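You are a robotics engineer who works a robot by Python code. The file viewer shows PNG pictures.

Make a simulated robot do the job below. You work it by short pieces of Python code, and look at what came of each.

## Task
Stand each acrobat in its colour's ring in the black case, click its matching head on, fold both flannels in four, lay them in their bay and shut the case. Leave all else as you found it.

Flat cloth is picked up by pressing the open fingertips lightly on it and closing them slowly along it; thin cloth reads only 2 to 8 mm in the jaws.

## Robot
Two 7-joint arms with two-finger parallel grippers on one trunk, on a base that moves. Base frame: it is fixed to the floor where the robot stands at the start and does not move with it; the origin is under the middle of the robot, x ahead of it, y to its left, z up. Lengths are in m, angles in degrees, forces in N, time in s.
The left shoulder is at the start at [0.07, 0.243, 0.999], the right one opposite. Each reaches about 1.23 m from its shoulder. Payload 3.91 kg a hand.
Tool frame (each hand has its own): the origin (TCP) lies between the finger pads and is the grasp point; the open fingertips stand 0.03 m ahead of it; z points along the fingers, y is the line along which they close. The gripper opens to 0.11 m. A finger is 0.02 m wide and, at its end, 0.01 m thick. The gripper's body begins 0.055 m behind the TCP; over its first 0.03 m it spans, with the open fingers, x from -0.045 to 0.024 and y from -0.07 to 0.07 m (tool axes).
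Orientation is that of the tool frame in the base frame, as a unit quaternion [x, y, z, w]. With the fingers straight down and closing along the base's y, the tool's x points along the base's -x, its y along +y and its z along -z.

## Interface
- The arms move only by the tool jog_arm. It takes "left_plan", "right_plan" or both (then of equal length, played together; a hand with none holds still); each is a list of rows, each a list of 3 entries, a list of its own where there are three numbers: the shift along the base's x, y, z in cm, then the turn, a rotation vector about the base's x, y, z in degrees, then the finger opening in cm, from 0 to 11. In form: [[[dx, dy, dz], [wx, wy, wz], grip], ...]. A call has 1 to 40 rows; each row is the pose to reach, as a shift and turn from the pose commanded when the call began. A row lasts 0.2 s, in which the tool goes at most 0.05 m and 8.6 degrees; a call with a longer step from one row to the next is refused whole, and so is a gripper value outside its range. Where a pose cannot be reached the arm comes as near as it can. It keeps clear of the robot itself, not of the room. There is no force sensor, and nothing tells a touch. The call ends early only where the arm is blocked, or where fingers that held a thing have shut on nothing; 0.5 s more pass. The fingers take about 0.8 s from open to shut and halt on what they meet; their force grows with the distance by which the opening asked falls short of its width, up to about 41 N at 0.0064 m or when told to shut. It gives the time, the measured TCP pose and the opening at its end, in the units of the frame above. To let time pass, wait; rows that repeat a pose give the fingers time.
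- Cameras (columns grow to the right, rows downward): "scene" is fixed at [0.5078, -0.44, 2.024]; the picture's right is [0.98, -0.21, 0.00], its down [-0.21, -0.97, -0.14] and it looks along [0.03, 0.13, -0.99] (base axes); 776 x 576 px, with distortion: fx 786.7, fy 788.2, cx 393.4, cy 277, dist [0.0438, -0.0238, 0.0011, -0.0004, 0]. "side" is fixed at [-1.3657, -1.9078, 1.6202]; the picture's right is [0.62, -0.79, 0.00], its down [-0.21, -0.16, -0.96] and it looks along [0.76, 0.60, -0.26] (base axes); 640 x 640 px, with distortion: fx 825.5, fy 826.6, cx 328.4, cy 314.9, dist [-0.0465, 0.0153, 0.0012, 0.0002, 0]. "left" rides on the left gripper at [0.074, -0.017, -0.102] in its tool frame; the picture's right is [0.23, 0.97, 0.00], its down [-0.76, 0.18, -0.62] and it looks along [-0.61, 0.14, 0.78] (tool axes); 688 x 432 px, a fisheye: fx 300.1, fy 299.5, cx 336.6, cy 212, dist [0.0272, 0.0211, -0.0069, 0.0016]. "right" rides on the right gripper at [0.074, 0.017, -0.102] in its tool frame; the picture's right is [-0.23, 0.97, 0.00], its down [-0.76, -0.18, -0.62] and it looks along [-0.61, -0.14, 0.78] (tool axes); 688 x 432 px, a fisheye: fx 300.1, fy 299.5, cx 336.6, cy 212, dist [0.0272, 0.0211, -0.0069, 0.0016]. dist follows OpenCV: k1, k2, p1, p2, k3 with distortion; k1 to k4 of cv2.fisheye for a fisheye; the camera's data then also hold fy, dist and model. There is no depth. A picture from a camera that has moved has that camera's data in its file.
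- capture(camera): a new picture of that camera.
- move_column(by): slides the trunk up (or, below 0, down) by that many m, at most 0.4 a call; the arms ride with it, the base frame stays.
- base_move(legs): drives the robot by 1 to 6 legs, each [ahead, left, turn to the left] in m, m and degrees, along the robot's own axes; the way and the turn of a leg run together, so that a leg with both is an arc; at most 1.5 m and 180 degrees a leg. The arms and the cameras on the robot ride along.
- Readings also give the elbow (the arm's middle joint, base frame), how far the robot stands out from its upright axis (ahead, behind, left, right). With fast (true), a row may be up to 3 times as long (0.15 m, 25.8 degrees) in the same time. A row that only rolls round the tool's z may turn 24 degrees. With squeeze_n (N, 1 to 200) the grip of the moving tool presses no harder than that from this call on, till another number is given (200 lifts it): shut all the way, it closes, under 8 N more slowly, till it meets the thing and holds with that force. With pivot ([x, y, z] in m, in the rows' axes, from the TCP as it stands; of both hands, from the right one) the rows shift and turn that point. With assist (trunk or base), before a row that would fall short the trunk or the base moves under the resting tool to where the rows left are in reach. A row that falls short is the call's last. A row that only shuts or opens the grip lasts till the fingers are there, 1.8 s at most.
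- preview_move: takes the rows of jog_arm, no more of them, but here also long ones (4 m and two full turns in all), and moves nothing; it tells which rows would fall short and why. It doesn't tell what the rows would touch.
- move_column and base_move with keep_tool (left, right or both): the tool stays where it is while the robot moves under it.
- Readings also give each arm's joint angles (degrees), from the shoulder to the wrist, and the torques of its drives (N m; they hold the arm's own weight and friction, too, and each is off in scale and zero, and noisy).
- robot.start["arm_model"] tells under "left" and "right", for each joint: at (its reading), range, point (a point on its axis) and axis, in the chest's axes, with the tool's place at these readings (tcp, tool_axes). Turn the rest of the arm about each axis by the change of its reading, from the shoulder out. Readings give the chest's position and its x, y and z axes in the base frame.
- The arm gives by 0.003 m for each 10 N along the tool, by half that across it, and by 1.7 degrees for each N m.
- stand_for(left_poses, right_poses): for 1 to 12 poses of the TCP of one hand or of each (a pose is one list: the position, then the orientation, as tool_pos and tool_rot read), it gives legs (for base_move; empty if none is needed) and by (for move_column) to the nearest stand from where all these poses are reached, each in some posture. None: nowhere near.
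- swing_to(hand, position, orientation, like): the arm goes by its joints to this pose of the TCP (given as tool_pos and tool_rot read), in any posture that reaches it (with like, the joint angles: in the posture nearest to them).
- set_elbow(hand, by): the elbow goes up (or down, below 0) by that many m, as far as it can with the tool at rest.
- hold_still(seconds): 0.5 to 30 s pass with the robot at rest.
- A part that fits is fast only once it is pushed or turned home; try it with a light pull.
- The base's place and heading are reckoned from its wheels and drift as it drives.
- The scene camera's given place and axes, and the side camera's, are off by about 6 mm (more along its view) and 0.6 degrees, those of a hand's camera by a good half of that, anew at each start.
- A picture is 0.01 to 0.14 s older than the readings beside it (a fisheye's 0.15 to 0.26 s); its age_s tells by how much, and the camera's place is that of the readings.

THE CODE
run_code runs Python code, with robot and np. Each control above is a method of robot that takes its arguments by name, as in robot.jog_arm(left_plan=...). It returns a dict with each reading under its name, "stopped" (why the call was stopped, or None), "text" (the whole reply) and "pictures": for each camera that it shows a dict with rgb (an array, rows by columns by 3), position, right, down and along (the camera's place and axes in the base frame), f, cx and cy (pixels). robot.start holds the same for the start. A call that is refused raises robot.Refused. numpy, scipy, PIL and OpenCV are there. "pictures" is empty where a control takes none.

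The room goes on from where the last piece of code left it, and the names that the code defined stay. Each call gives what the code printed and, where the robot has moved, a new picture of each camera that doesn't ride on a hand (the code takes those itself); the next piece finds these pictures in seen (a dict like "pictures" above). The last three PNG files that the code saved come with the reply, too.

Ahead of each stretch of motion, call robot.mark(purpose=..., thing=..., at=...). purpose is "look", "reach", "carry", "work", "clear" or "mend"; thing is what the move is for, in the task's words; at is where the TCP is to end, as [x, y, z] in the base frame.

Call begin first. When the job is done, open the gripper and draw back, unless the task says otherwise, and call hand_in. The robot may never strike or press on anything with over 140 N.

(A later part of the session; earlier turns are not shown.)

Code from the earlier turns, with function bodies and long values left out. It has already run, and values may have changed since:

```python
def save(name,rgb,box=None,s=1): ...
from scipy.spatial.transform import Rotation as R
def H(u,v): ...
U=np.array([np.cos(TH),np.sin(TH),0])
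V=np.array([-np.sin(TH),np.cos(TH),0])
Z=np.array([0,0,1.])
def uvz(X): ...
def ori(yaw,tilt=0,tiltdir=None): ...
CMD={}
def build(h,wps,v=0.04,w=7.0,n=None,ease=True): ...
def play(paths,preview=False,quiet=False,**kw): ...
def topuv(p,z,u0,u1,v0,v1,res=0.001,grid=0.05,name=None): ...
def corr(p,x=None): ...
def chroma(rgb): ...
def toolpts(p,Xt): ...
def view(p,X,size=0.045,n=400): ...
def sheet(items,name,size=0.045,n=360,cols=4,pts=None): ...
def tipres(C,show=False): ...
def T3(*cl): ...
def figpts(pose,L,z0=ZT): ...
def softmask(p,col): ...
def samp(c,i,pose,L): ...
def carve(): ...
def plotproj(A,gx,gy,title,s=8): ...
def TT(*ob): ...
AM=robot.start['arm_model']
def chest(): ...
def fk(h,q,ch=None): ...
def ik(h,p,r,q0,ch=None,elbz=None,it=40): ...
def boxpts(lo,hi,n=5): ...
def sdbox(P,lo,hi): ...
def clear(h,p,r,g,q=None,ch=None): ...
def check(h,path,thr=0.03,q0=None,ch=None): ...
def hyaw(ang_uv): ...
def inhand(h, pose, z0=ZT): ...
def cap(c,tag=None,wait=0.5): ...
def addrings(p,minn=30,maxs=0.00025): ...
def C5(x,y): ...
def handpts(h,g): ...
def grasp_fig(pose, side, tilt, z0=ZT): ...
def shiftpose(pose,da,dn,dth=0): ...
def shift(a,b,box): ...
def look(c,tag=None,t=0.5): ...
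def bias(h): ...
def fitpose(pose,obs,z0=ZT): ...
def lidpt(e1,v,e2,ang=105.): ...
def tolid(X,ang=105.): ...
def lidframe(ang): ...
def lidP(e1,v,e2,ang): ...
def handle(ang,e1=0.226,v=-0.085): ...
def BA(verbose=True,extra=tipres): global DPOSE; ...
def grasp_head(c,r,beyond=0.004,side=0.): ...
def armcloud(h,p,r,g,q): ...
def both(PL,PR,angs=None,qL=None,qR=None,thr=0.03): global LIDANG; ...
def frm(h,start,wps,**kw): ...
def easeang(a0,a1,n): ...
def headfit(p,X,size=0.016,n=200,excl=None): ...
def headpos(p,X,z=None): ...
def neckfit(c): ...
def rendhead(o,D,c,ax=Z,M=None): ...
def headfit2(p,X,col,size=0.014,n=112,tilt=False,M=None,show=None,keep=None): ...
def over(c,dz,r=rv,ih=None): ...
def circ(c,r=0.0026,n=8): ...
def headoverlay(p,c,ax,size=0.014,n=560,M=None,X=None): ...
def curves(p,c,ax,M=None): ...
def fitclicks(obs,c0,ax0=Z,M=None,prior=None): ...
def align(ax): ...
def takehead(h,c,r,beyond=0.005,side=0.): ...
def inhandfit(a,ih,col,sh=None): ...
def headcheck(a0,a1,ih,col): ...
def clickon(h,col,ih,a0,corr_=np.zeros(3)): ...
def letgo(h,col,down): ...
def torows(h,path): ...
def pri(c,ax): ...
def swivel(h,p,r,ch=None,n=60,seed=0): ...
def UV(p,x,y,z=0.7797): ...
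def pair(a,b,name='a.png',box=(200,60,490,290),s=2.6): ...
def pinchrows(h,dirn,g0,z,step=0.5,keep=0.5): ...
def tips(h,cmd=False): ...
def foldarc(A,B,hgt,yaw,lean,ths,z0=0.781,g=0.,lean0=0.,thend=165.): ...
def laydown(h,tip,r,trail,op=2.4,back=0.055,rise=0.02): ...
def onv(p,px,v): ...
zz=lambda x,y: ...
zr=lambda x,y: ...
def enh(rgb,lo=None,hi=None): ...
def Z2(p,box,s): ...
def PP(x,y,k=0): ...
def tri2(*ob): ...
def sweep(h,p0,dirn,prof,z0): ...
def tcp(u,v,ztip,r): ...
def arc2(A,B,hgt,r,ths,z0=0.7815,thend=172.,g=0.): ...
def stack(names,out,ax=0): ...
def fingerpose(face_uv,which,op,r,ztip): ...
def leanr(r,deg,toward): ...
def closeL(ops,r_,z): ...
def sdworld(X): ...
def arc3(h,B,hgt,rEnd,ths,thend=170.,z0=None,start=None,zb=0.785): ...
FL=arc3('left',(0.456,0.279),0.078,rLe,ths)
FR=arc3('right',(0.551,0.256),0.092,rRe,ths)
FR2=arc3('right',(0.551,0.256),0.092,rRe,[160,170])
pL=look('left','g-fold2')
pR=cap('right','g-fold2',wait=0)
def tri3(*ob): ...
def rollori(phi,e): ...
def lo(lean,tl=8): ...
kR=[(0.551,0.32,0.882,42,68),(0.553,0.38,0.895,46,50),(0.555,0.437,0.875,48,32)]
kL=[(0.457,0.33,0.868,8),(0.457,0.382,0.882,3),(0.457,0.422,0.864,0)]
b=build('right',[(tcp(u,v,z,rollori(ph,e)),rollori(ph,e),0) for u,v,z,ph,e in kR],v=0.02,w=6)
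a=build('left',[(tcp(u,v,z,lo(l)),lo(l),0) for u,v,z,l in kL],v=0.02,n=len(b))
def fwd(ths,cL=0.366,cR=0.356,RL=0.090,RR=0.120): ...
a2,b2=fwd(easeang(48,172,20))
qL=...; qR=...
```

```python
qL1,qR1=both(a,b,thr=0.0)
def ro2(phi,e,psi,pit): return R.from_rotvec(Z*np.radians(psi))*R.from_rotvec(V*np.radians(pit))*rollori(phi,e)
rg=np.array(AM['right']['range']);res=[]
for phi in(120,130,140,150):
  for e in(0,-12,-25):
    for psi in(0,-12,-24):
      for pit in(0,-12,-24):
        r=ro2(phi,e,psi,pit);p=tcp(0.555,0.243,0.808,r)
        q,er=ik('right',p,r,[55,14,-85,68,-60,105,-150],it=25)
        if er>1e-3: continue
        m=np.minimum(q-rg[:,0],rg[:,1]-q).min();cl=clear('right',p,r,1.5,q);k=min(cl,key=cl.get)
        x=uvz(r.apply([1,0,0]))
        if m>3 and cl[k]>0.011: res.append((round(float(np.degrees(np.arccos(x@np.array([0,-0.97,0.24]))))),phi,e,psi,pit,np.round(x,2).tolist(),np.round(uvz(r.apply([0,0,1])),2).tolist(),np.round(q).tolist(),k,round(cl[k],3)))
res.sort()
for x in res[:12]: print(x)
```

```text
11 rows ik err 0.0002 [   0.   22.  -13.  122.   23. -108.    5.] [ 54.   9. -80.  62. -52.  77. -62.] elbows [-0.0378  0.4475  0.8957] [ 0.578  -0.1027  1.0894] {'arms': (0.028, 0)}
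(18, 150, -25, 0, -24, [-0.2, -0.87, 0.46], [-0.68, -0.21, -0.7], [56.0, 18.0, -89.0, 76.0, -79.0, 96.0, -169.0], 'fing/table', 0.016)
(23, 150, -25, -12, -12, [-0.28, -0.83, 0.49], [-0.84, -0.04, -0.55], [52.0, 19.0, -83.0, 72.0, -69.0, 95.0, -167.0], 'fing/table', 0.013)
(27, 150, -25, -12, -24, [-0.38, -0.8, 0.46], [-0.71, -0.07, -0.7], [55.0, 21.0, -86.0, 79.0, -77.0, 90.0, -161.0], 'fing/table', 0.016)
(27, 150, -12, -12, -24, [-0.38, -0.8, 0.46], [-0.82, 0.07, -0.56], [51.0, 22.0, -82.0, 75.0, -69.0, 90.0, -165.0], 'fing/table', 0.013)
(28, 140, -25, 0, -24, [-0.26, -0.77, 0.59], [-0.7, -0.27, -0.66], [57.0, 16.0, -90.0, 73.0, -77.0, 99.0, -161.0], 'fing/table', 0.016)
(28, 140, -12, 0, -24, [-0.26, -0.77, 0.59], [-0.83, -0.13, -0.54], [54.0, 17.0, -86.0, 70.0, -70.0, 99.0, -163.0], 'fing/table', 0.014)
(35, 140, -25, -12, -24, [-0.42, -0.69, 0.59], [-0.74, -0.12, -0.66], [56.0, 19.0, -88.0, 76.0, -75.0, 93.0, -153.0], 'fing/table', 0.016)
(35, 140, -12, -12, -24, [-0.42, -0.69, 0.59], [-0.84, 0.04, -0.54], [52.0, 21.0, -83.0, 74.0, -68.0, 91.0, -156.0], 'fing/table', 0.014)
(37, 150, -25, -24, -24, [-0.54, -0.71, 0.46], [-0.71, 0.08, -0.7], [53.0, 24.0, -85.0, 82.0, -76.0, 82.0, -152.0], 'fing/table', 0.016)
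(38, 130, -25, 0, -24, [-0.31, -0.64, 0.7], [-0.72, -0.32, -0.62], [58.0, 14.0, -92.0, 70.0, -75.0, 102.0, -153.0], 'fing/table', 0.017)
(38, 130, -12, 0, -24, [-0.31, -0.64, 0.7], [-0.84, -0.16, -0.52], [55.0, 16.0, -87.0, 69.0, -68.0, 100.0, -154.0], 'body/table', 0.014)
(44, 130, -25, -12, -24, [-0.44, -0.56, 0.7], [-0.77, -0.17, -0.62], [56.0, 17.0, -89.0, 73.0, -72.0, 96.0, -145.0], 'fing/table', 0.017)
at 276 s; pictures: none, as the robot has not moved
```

```python
kR=[(0.551,0.32,0.882,ro2(41,62,0,-8)),(0.553,0.38,0.895,ro2(45,40,0,-16)),(0.555,0.437,0.875,ro2(48,20,0,-20))]
b=build('right',[(tcp(u,v,z,r),r,0) for u,v,z,r in kR],v=0.02,w=6)
a=build('left',[(tcp(u,v,z,lo(l)),lo(l),0) for u,v,z,l in kL],v=0.02,n=len(b))
qL,qR=both(a,b,thr=0.04)
def fwd(ths,cL=0.366,cR=0.356,RL=0.090,RR=0.120,uL=0.456,uR=0.555):
    A=[];B=[]
    for th in ths:
        t=np.radians(th);r=ro2(np.interp(th,[48,120,168],[48,112,145]),np.interp(th,[48,90,168],[20,2,-25]),0,np.interp(th,[48,168],[-20,-24]))
        B.append((tcp(uR,cR+RR*np.cos(t),0.786+RR*0.95*np.sin(t),r),r,0.))
        r=lo(np.interp(th,[48,168],[0,32]),12);A.append((tcp(uL,cL+RL*np.cos(t),0.786+RL*0.95*np.sin(t),r),r,0.))
    return A,B
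a2,b2=fwd(easeang(48,169,20))
for k in range(0,20,5):
    qL,qR=both(a2[k:k+5],b2[k:k+5],qL=qL,qR=qR,thr=0.035)
r=play({'left':a+a2,'right':b+b2},preview=True);print(len(a))
```

```text
12 rows ik err 0.0002 [   0.   22.  -13.  122.   23. -108.    5.] [ 59.   8. -86.  64. -59.  79. -65.] elbows [-0.0378  0.4475  0.8957] [ 0.5973 -0.0825  1.1256] {'arms': (0.028, 0)}
5 rows ik err 0.0001 [  -1.   21.  -19.  126.   12. -105.    7.] [ 56.   9. -81.  63. -55.  92. -90.] elbows [-0.0468  0.4383  0.8929] [ 0.5916 -0.0996  1.1099] {'arms': (0.085, 4)}
5 rows ik err 0.0000 [   1.   20.  -29.  126.   -1. -109.   10.] [  56.   11.  -81.   65.  -59.  104. -120.] elbows [-0.0307  0.4236  0.887 ] [ 0.5928 -0.1214  1.1051] {'arms': (0.085, 0)}
5 rows ik err 0.0000 [   2.   18.  -39.  123.  -13. -109.   13.] [  55.   15.  -83.   71.  -70.  106. -147.] elbows [-0.021   0.4084  0.882 ] [ 0.5962 -0.1529  1.1032] {'arms': (0.083, 4)}
5 rows ik err 0.0002 [   2.   18.  -44.  118.  -21. -108.   16.] [  54.   17.  -85.   75.  -81.  100. -165.] elbows [-0.0178  0.4012  0.88  ] [ 0.5951 -0.1759  1.0987] {'l:fing/table': (0.017, 4), 'r:fing/table': (0.019, 4), 'arms': (0.083, 0)}
every row is in reach
12
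at 276 s; pictures: scene, side
```

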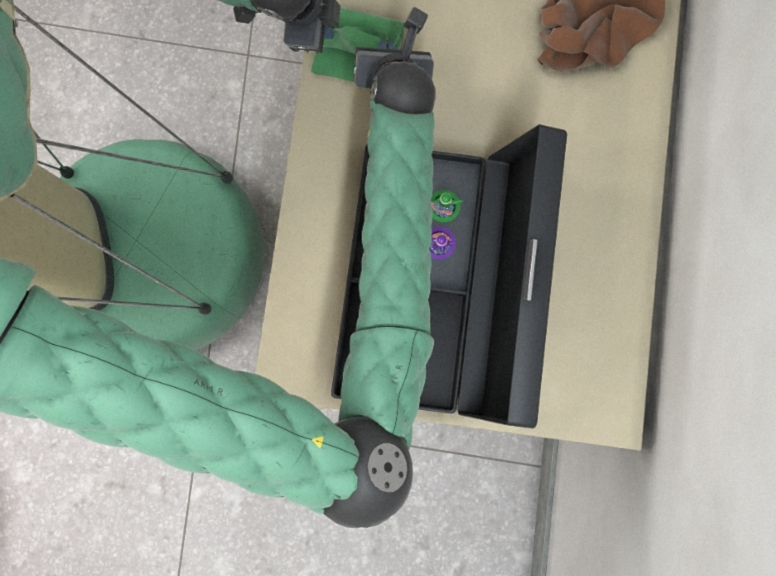

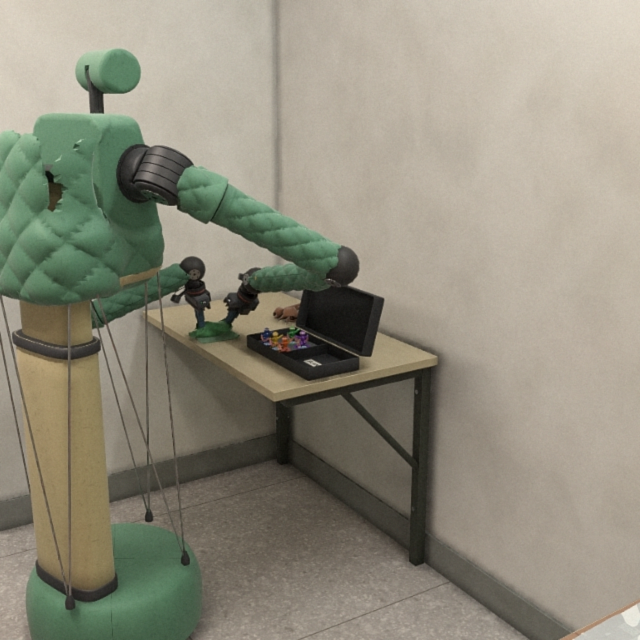

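```python
robot.mark(purpose='mend',thing='green flannel',at=[float(x) for x in b[-1][0]])
play({'left':a,'right':b})
pL=look('left','g-back');pR=cap('right','g-back',wait=0)
save('l.png',pL['rgb'],None,2);save('r.png',pR['rgb'],None,2)
```

```text
left pos [0.5687, 0.2478, 0.8933] uvz [0.4541 0.4226 0.8933] err mm [ 1.4  0.2 -0.4] deg [ 0.1  0.3 -0.1] grip 0.0035
   q [0.3, 21.7, -13.1, 123.0, 22.5, -108.0, 5.0] elbow uvz [-0.0417  0.4465  0.898 ] tau [13.64, 8.62, 6.84, 15.81, -0.06, -0.44, 0.14]
right pos [0.6877, 0.2133, 0.8913] uvz [0.5778 0.4296 0.8913] err mm [-1.2  0.7  0.2] deg [-0.1  0.4 -0. ] grip 0.0022
   q [58.3, 8.3, -84.5, 65.8, -60.4, 78.5, -63.0] elbow uvz [ 0.5952 -0.0915  1.122 ] tau [36.12, -6.66, 13.4, 6.18, 0.37, -0.32, 0.01]
at 280 s; pictures: scene, side, l.png, r.png
```

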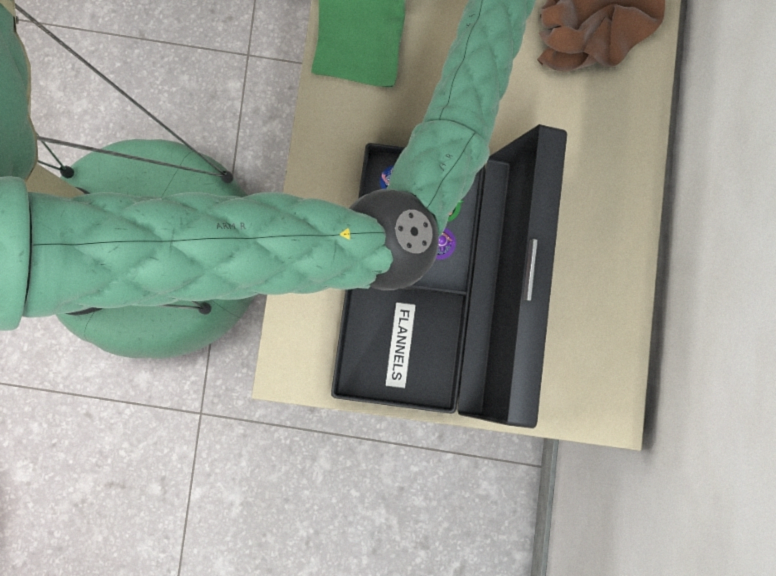

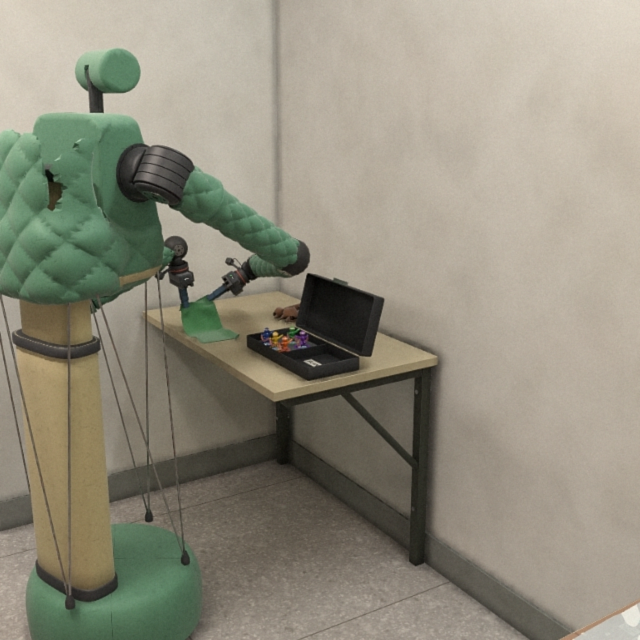

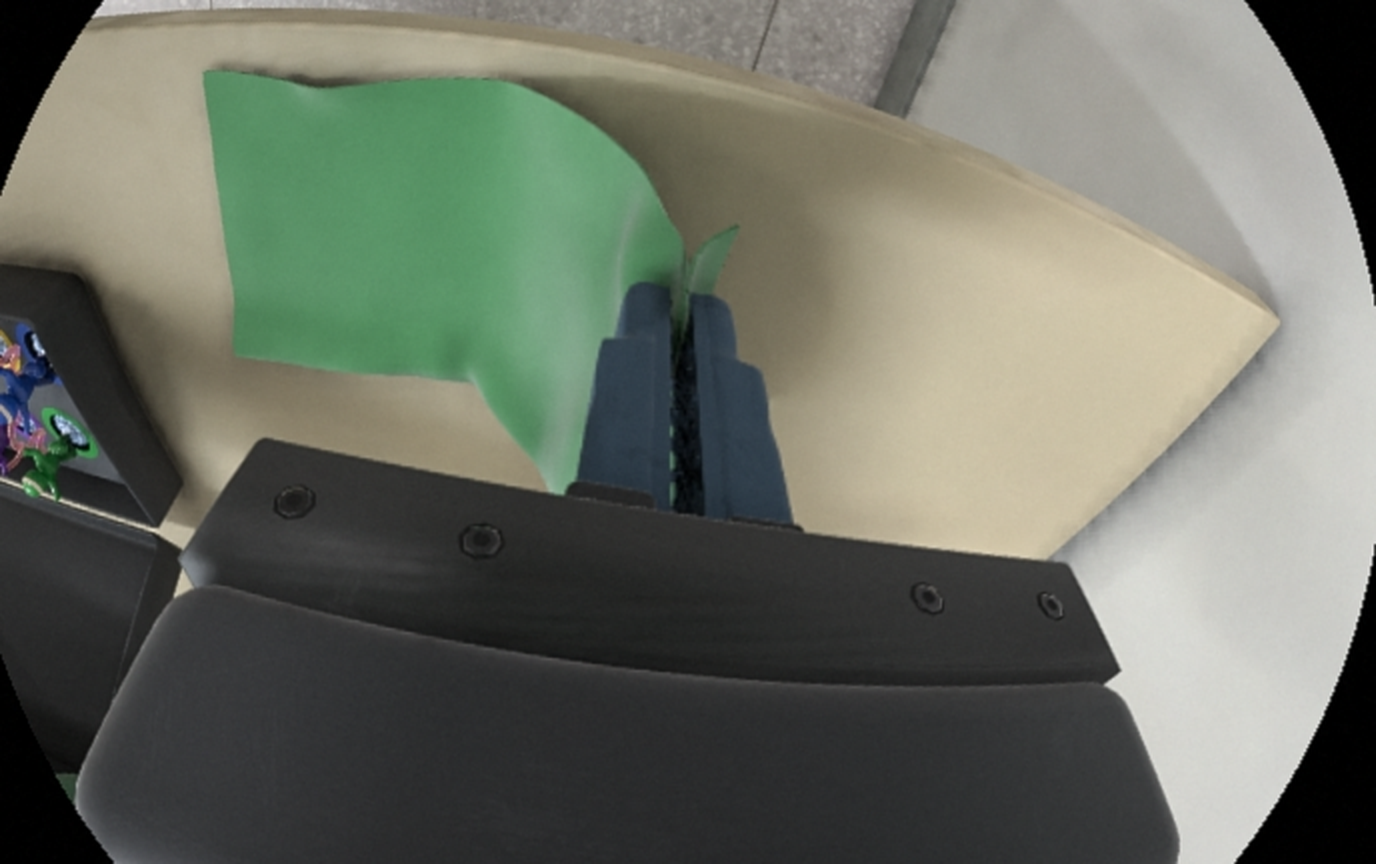

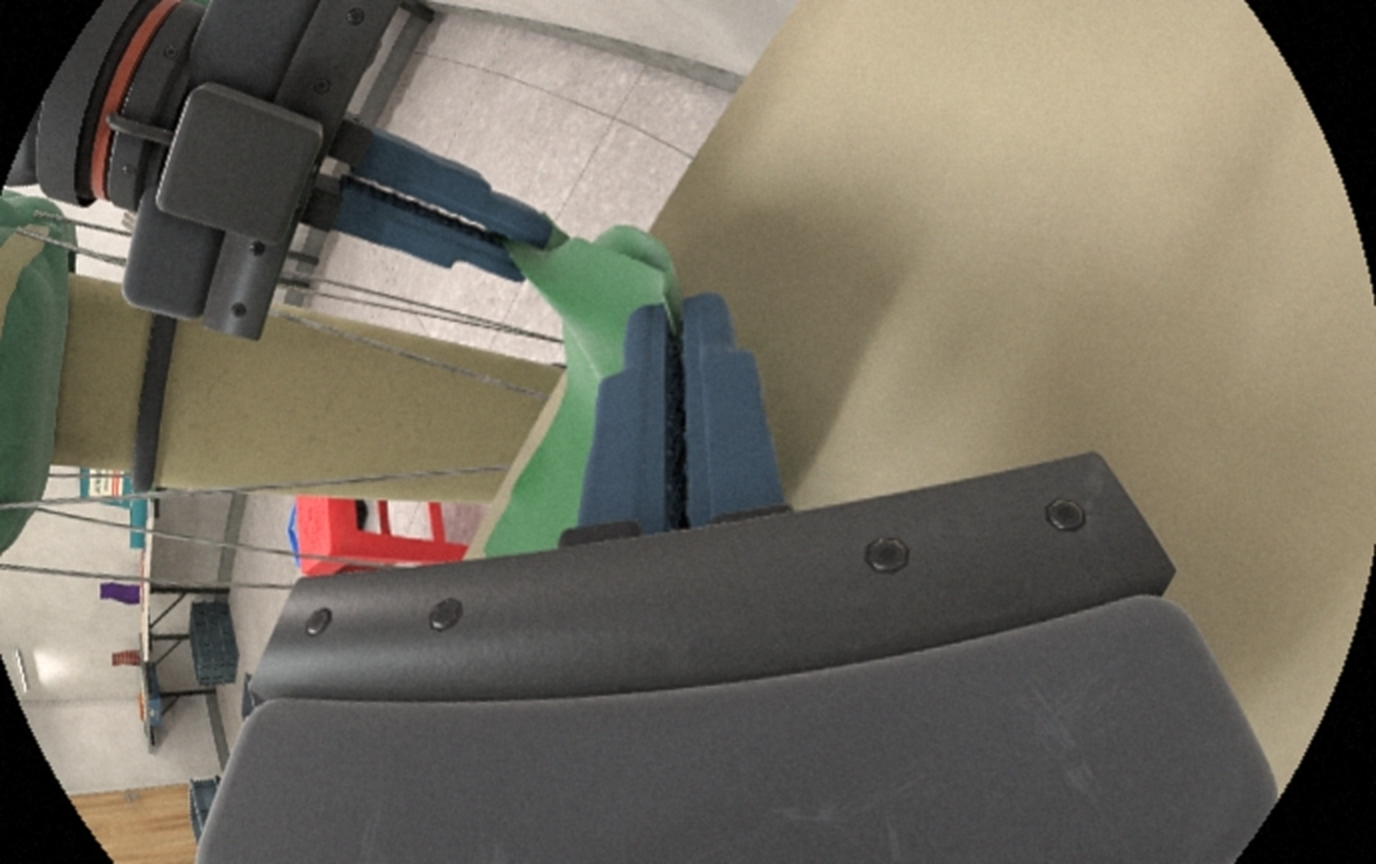

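```python
print('front corner',UV(pL,204,71,0.782),'back corner',UV(pL,235,356,0.787),'kink',[UV(pL,470,380,z) for z in(0.787,0.795,0.805)],'front lift',UV(pL,505,80,0.783))
S_=corr(seen['scene']|{'cam':'scene'})
topuv(S_,0.787,0.40,0.62,0.18,0.40,res=0.0004,grid=0.02,name='b.png');topuv(corr(pL),0.787,0.40,0.62,0.18,0.40,res=0.0004,grid=0.02,name='c.png');stack(['b.png','c.png'],'d.png',1)
save('a.png',seen['side']['rgb'],(165,270,265,350),12)
```

```text
front corner [0.4331 0.234  0.782 ] back corner [0.579  0.2176 0.787 ] kink [array([0.5668, 0.3499, 0.787 ]), array([0.5588, 0.3521, 0.795 ]), array([0.5488, 0.355 , 0.805 ])] front lift [0.4285 0.3575 0.783 ]
at 280 s; pictures: d.png, a.png
```

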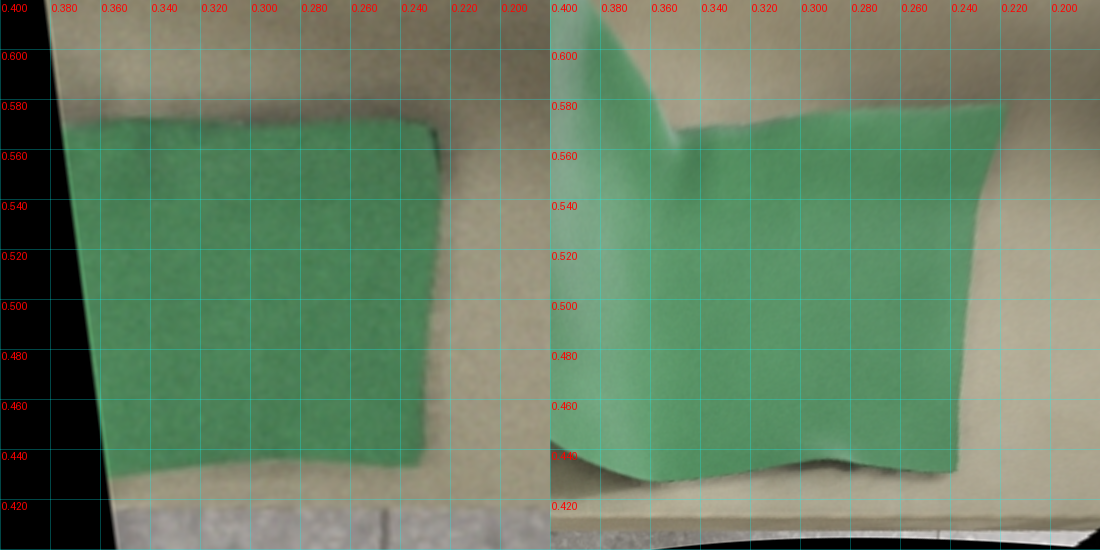

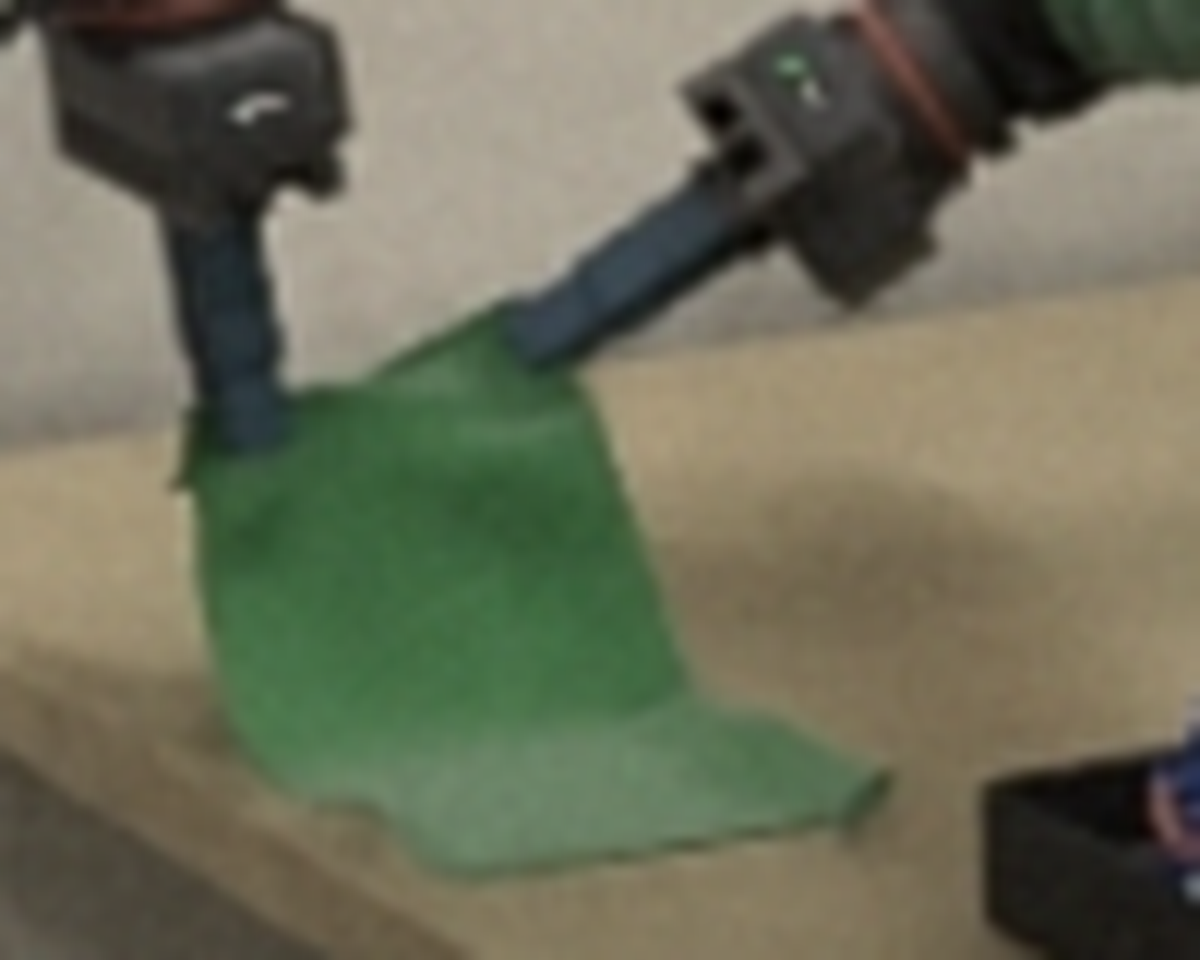

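```python
kR=[(0.555,0.425,0.872,ro2(66,12,0,-21)),(0.555,0.40,0.882,ro2(82,5,0,-21)),(0.555,0.372,0.894,ro2(96,-2,0,-22)),(0.555,0.347,0.90,ro2(106,-7,0,-22))]
kL=[(0.457,0.412,0.860,4),(0.457,0.395,0.865,9),(0.456,0.374,0.870,14),(0.456,0.354,0.872,18)]
b=build('right',[(tcp(u,v,z,r),r,0) for u,v,z,r in kR],v=0.015,w=6.5)
a=build('left',[(tcp(u,v,z,lo(l,11)),lo(l,11),0) for u,v,z,l in kL],v=0.02,n=len(b))
qL,qR=both(a,b,thr=0.04)
r=play({'left':a,'right':b},preview=True)
if 'every row' in r['text']:
    robot.mark(purpose='work',thing='green flannel',at=[float(x) for x in b2[-1][0]])
    play({'left':a,'right':b})
    pL=look('left','g-up');pR=cap('right','g-up',wait=0);pD=cap('side',wait=0)
    save('l.png',pL['rgb'],None,2);save('r.png',pR['rgb'],None,2);save('a.png',pD['rgb'],(165,270,265,350),12)
```

```text
11 rows ik err 0.0002 [   2.   21.  -30.  126.   -1. -110.   10.] [  56.    8.  -80.   62.  -61.  106. -124.] elbows [-0.025   0.4393  0.8908] [ 0.589  -0.0834  1.1108] {'arms': (0.083, 0)}
every row is in reach
left pos [0.541, 0.1754, 0.9003] uvz [0.452  0.3451 0.9003] err mm [ 1.7 -0.4  0.3] deg [-0.3 -0.   0.1] grip 0.0034
   q [1.3, 20.7, -28.7, 127.0, -1.0, -109.9, 10.0] elbow uvz [-0.031   0.4312  0.893 ] tau [10.6, 4.81, 6.16, 15.8, -0.37, -1.34, 0.09]
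right pos [0.6635, 0.139, 0.9118] uvz [0.5797 0.3515 0.9118] err mm [-2.1  1.8 -0.3] deg [-0.3  0.6 -0.2] grip 0.0022
   q [56.1, 7.9, -79.9, 62.9, -60.9, 105.7, -122.8] elbow uvz [ 0.5863 -0.0904  1.108 ] tau [37.13, -3.72, 13.41, 5.7, 0.27, 0.35, 0.05]
at 286 s; pictures: scene, side, l.png, r.png, a.png
```

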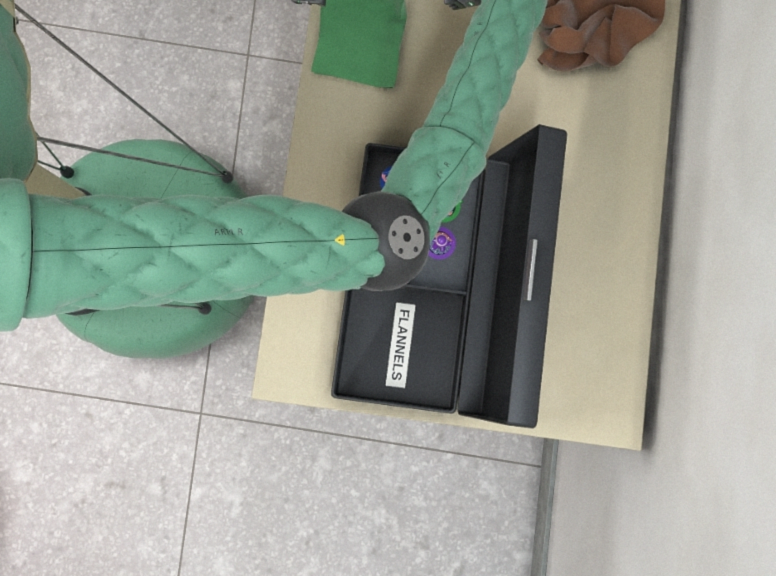

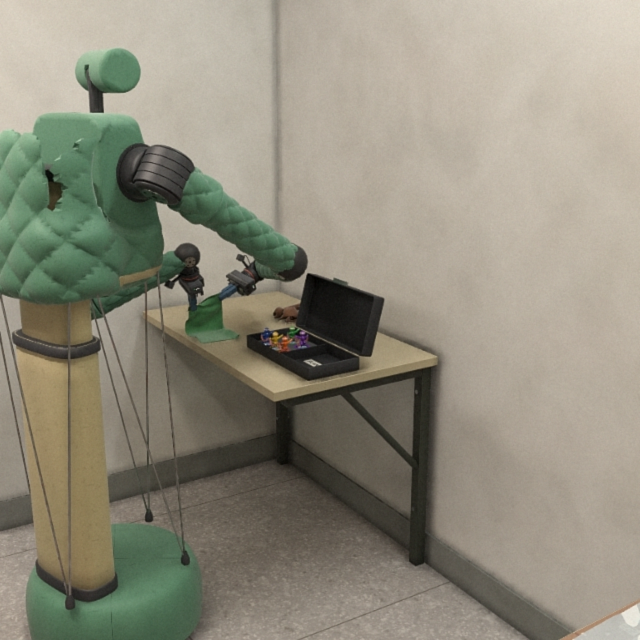

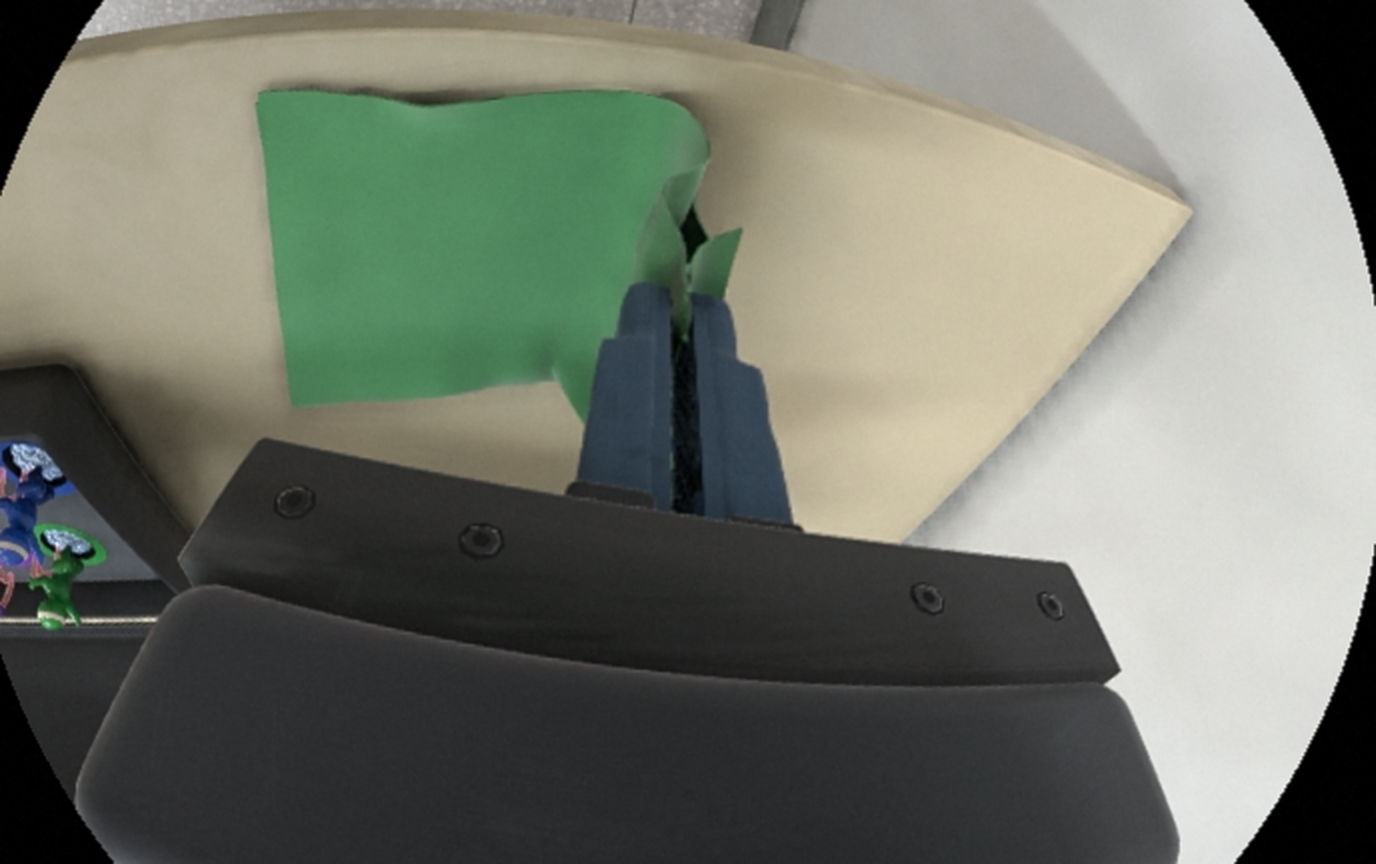

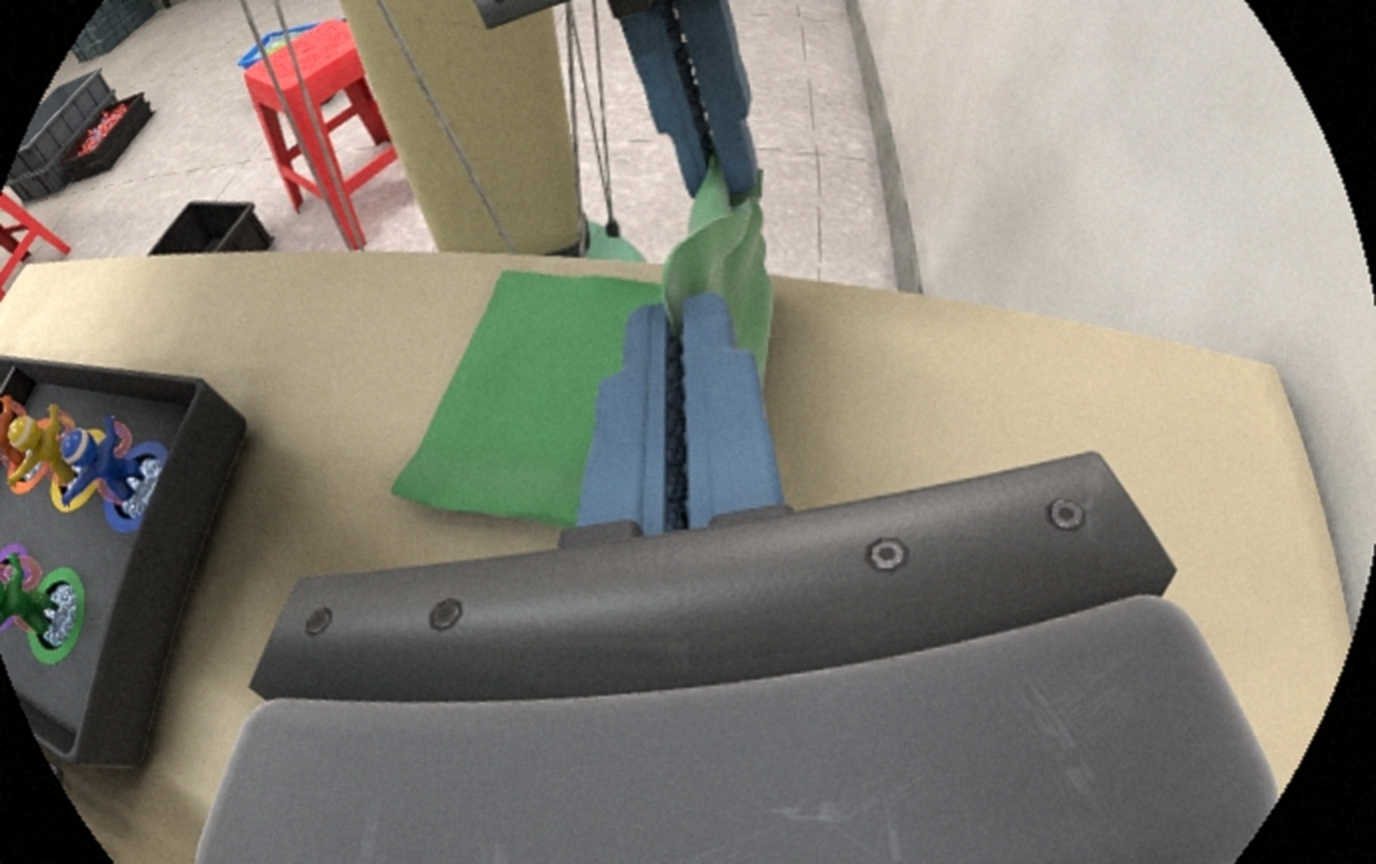

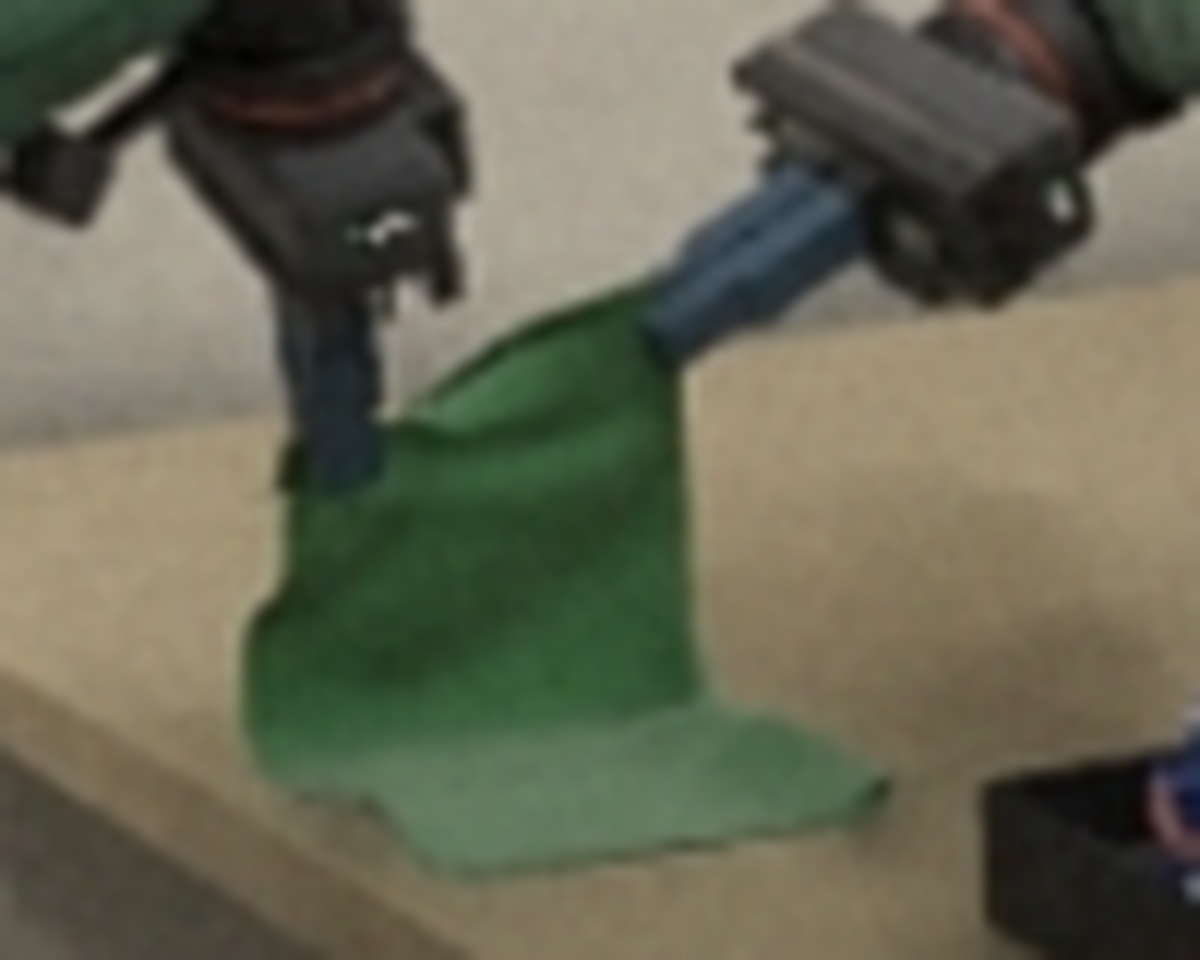

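```python
def fwd2(ths):
    A=[];B=[]
    for th in ths:
        t=np.radians(th);s=(th-93)/(168-93)
        r=ro2(np.interp(th,[93,130,168],[106,128,145]),np.interp(th,[93,168],[-7,-25]),0,np.interp(th,[93,168],[-22,-24]))
        B.append((tcp(np.interp(s,[0,0.25,1],[0.555,0.550,0.549]),0.3525+0.110*np.cos(t),0.79+0.110*np.sin(t)-0.005*s,r),r,0.))
        r=lo(np.interp(th,[93,168],[18,32]),11)
        A.append((tcp(np.interp(s,[0,0.25,1],[0.456,0.458,0.459]),0.358+0.078*np.cos(t),0.789+0.083*np.sin(t)-0.003*s,r),r,0.))
    return A,B
a,b=fwd2(easeang(93,168,11));print(uvz(a[-1][0]+a[-1][1].apply([0,0,.03])),uvz(b[-1][0]+b[-1][1].apply([0,0,.03])))
qL,qR=both(a,b,thr=0.03)
r=play({'left':a,'right':b},preview=True)
```

```text
[0.459  0.2817 0.8033] [0.549  0.2449 0.8079]
11 rows ik err 0.0002 [   3.   18.  -44.  117.  -20. -109.   16.] [  54.   17.  -85.   76.  -82.  100. -164.] elbows [-0.0112  0.4041  0.8805] [ 0.5917 -0.171   1.0948] {'l:fing/table': (0.018, 10), 'r:fing/table': (0.02, 10), 'arms': (0.075, 10)}
every row is in reach
at 286 s; pictures: scene, side
```

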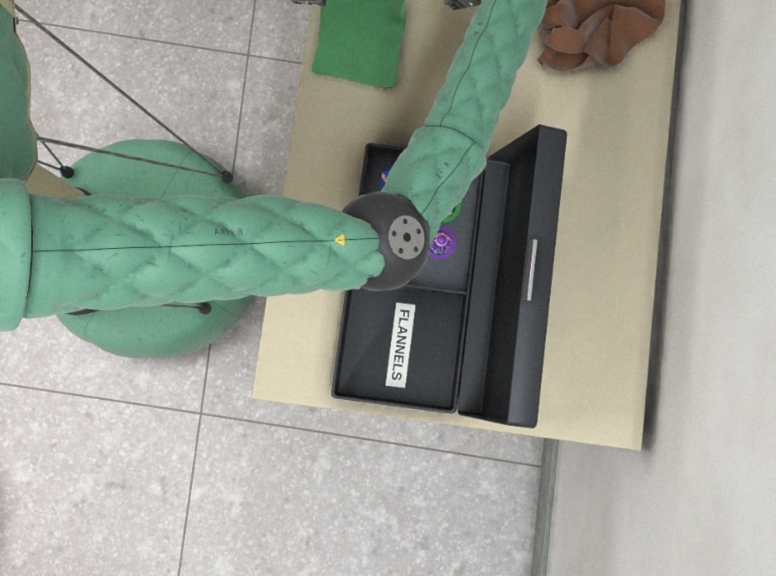

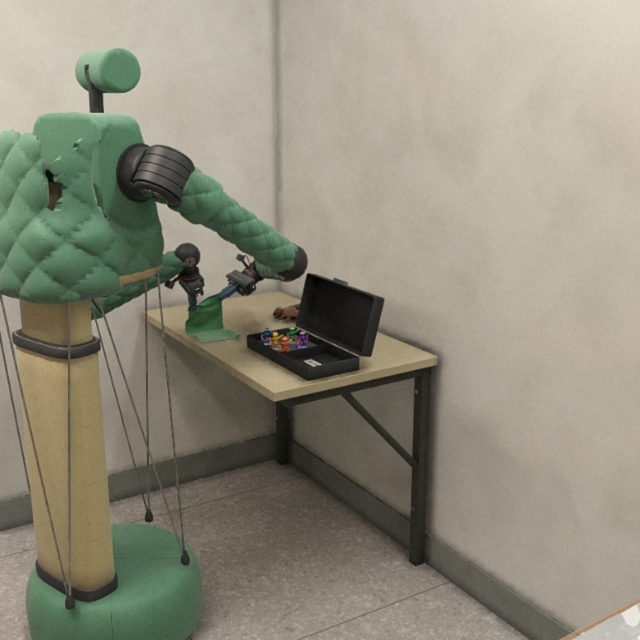

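```python
play({'left':a,'right':b})
pL=look('left','g-dn');pR=cap('right','g-dn',wait=0);pD=cap('side',wait=0)
save('l.png',pL['rgb'],None,2);save('r.png',pR['rgb'],None,2);save('a.png',pD['rgb'],(165,280,265,360),12)
```

```text
left pos [0.5176, 0.0981, 0.8283] uvz [0.4556 0.2645 0.8283] err mm [ 1.7 -2.3  0.1] deg [-0.1  0.3 -0.3] grip 0.0035
   q [2.4, 17.7, -44.1, 118.1, -20.4, -109.0, 15.5] elbow uvz [-0.0146  0.3998  0.881 ] tau [9.59, 0.36, 7.05, 16.68, -0.93, -1.32, 0.17]
right pos [0.62, 0.0499, 0.8298] uvz [0.5682 0.253  0.8298] err mm [-1.   1.2  1.4] deg [ 0.1  0.5 -0.4] grip 0.0026
   q [56.3, 16.9, -88.4, 76.8, -78.8, 97.8, -163.0] elbow uvz [ 0.602  -0.1739  1.111 ] tau [33.79, 1.54, 12.52, 4.58, -0.8, 0.75, -0.04]
at 290 s; pictures: scene, side, l.png, r.png, a.png
```

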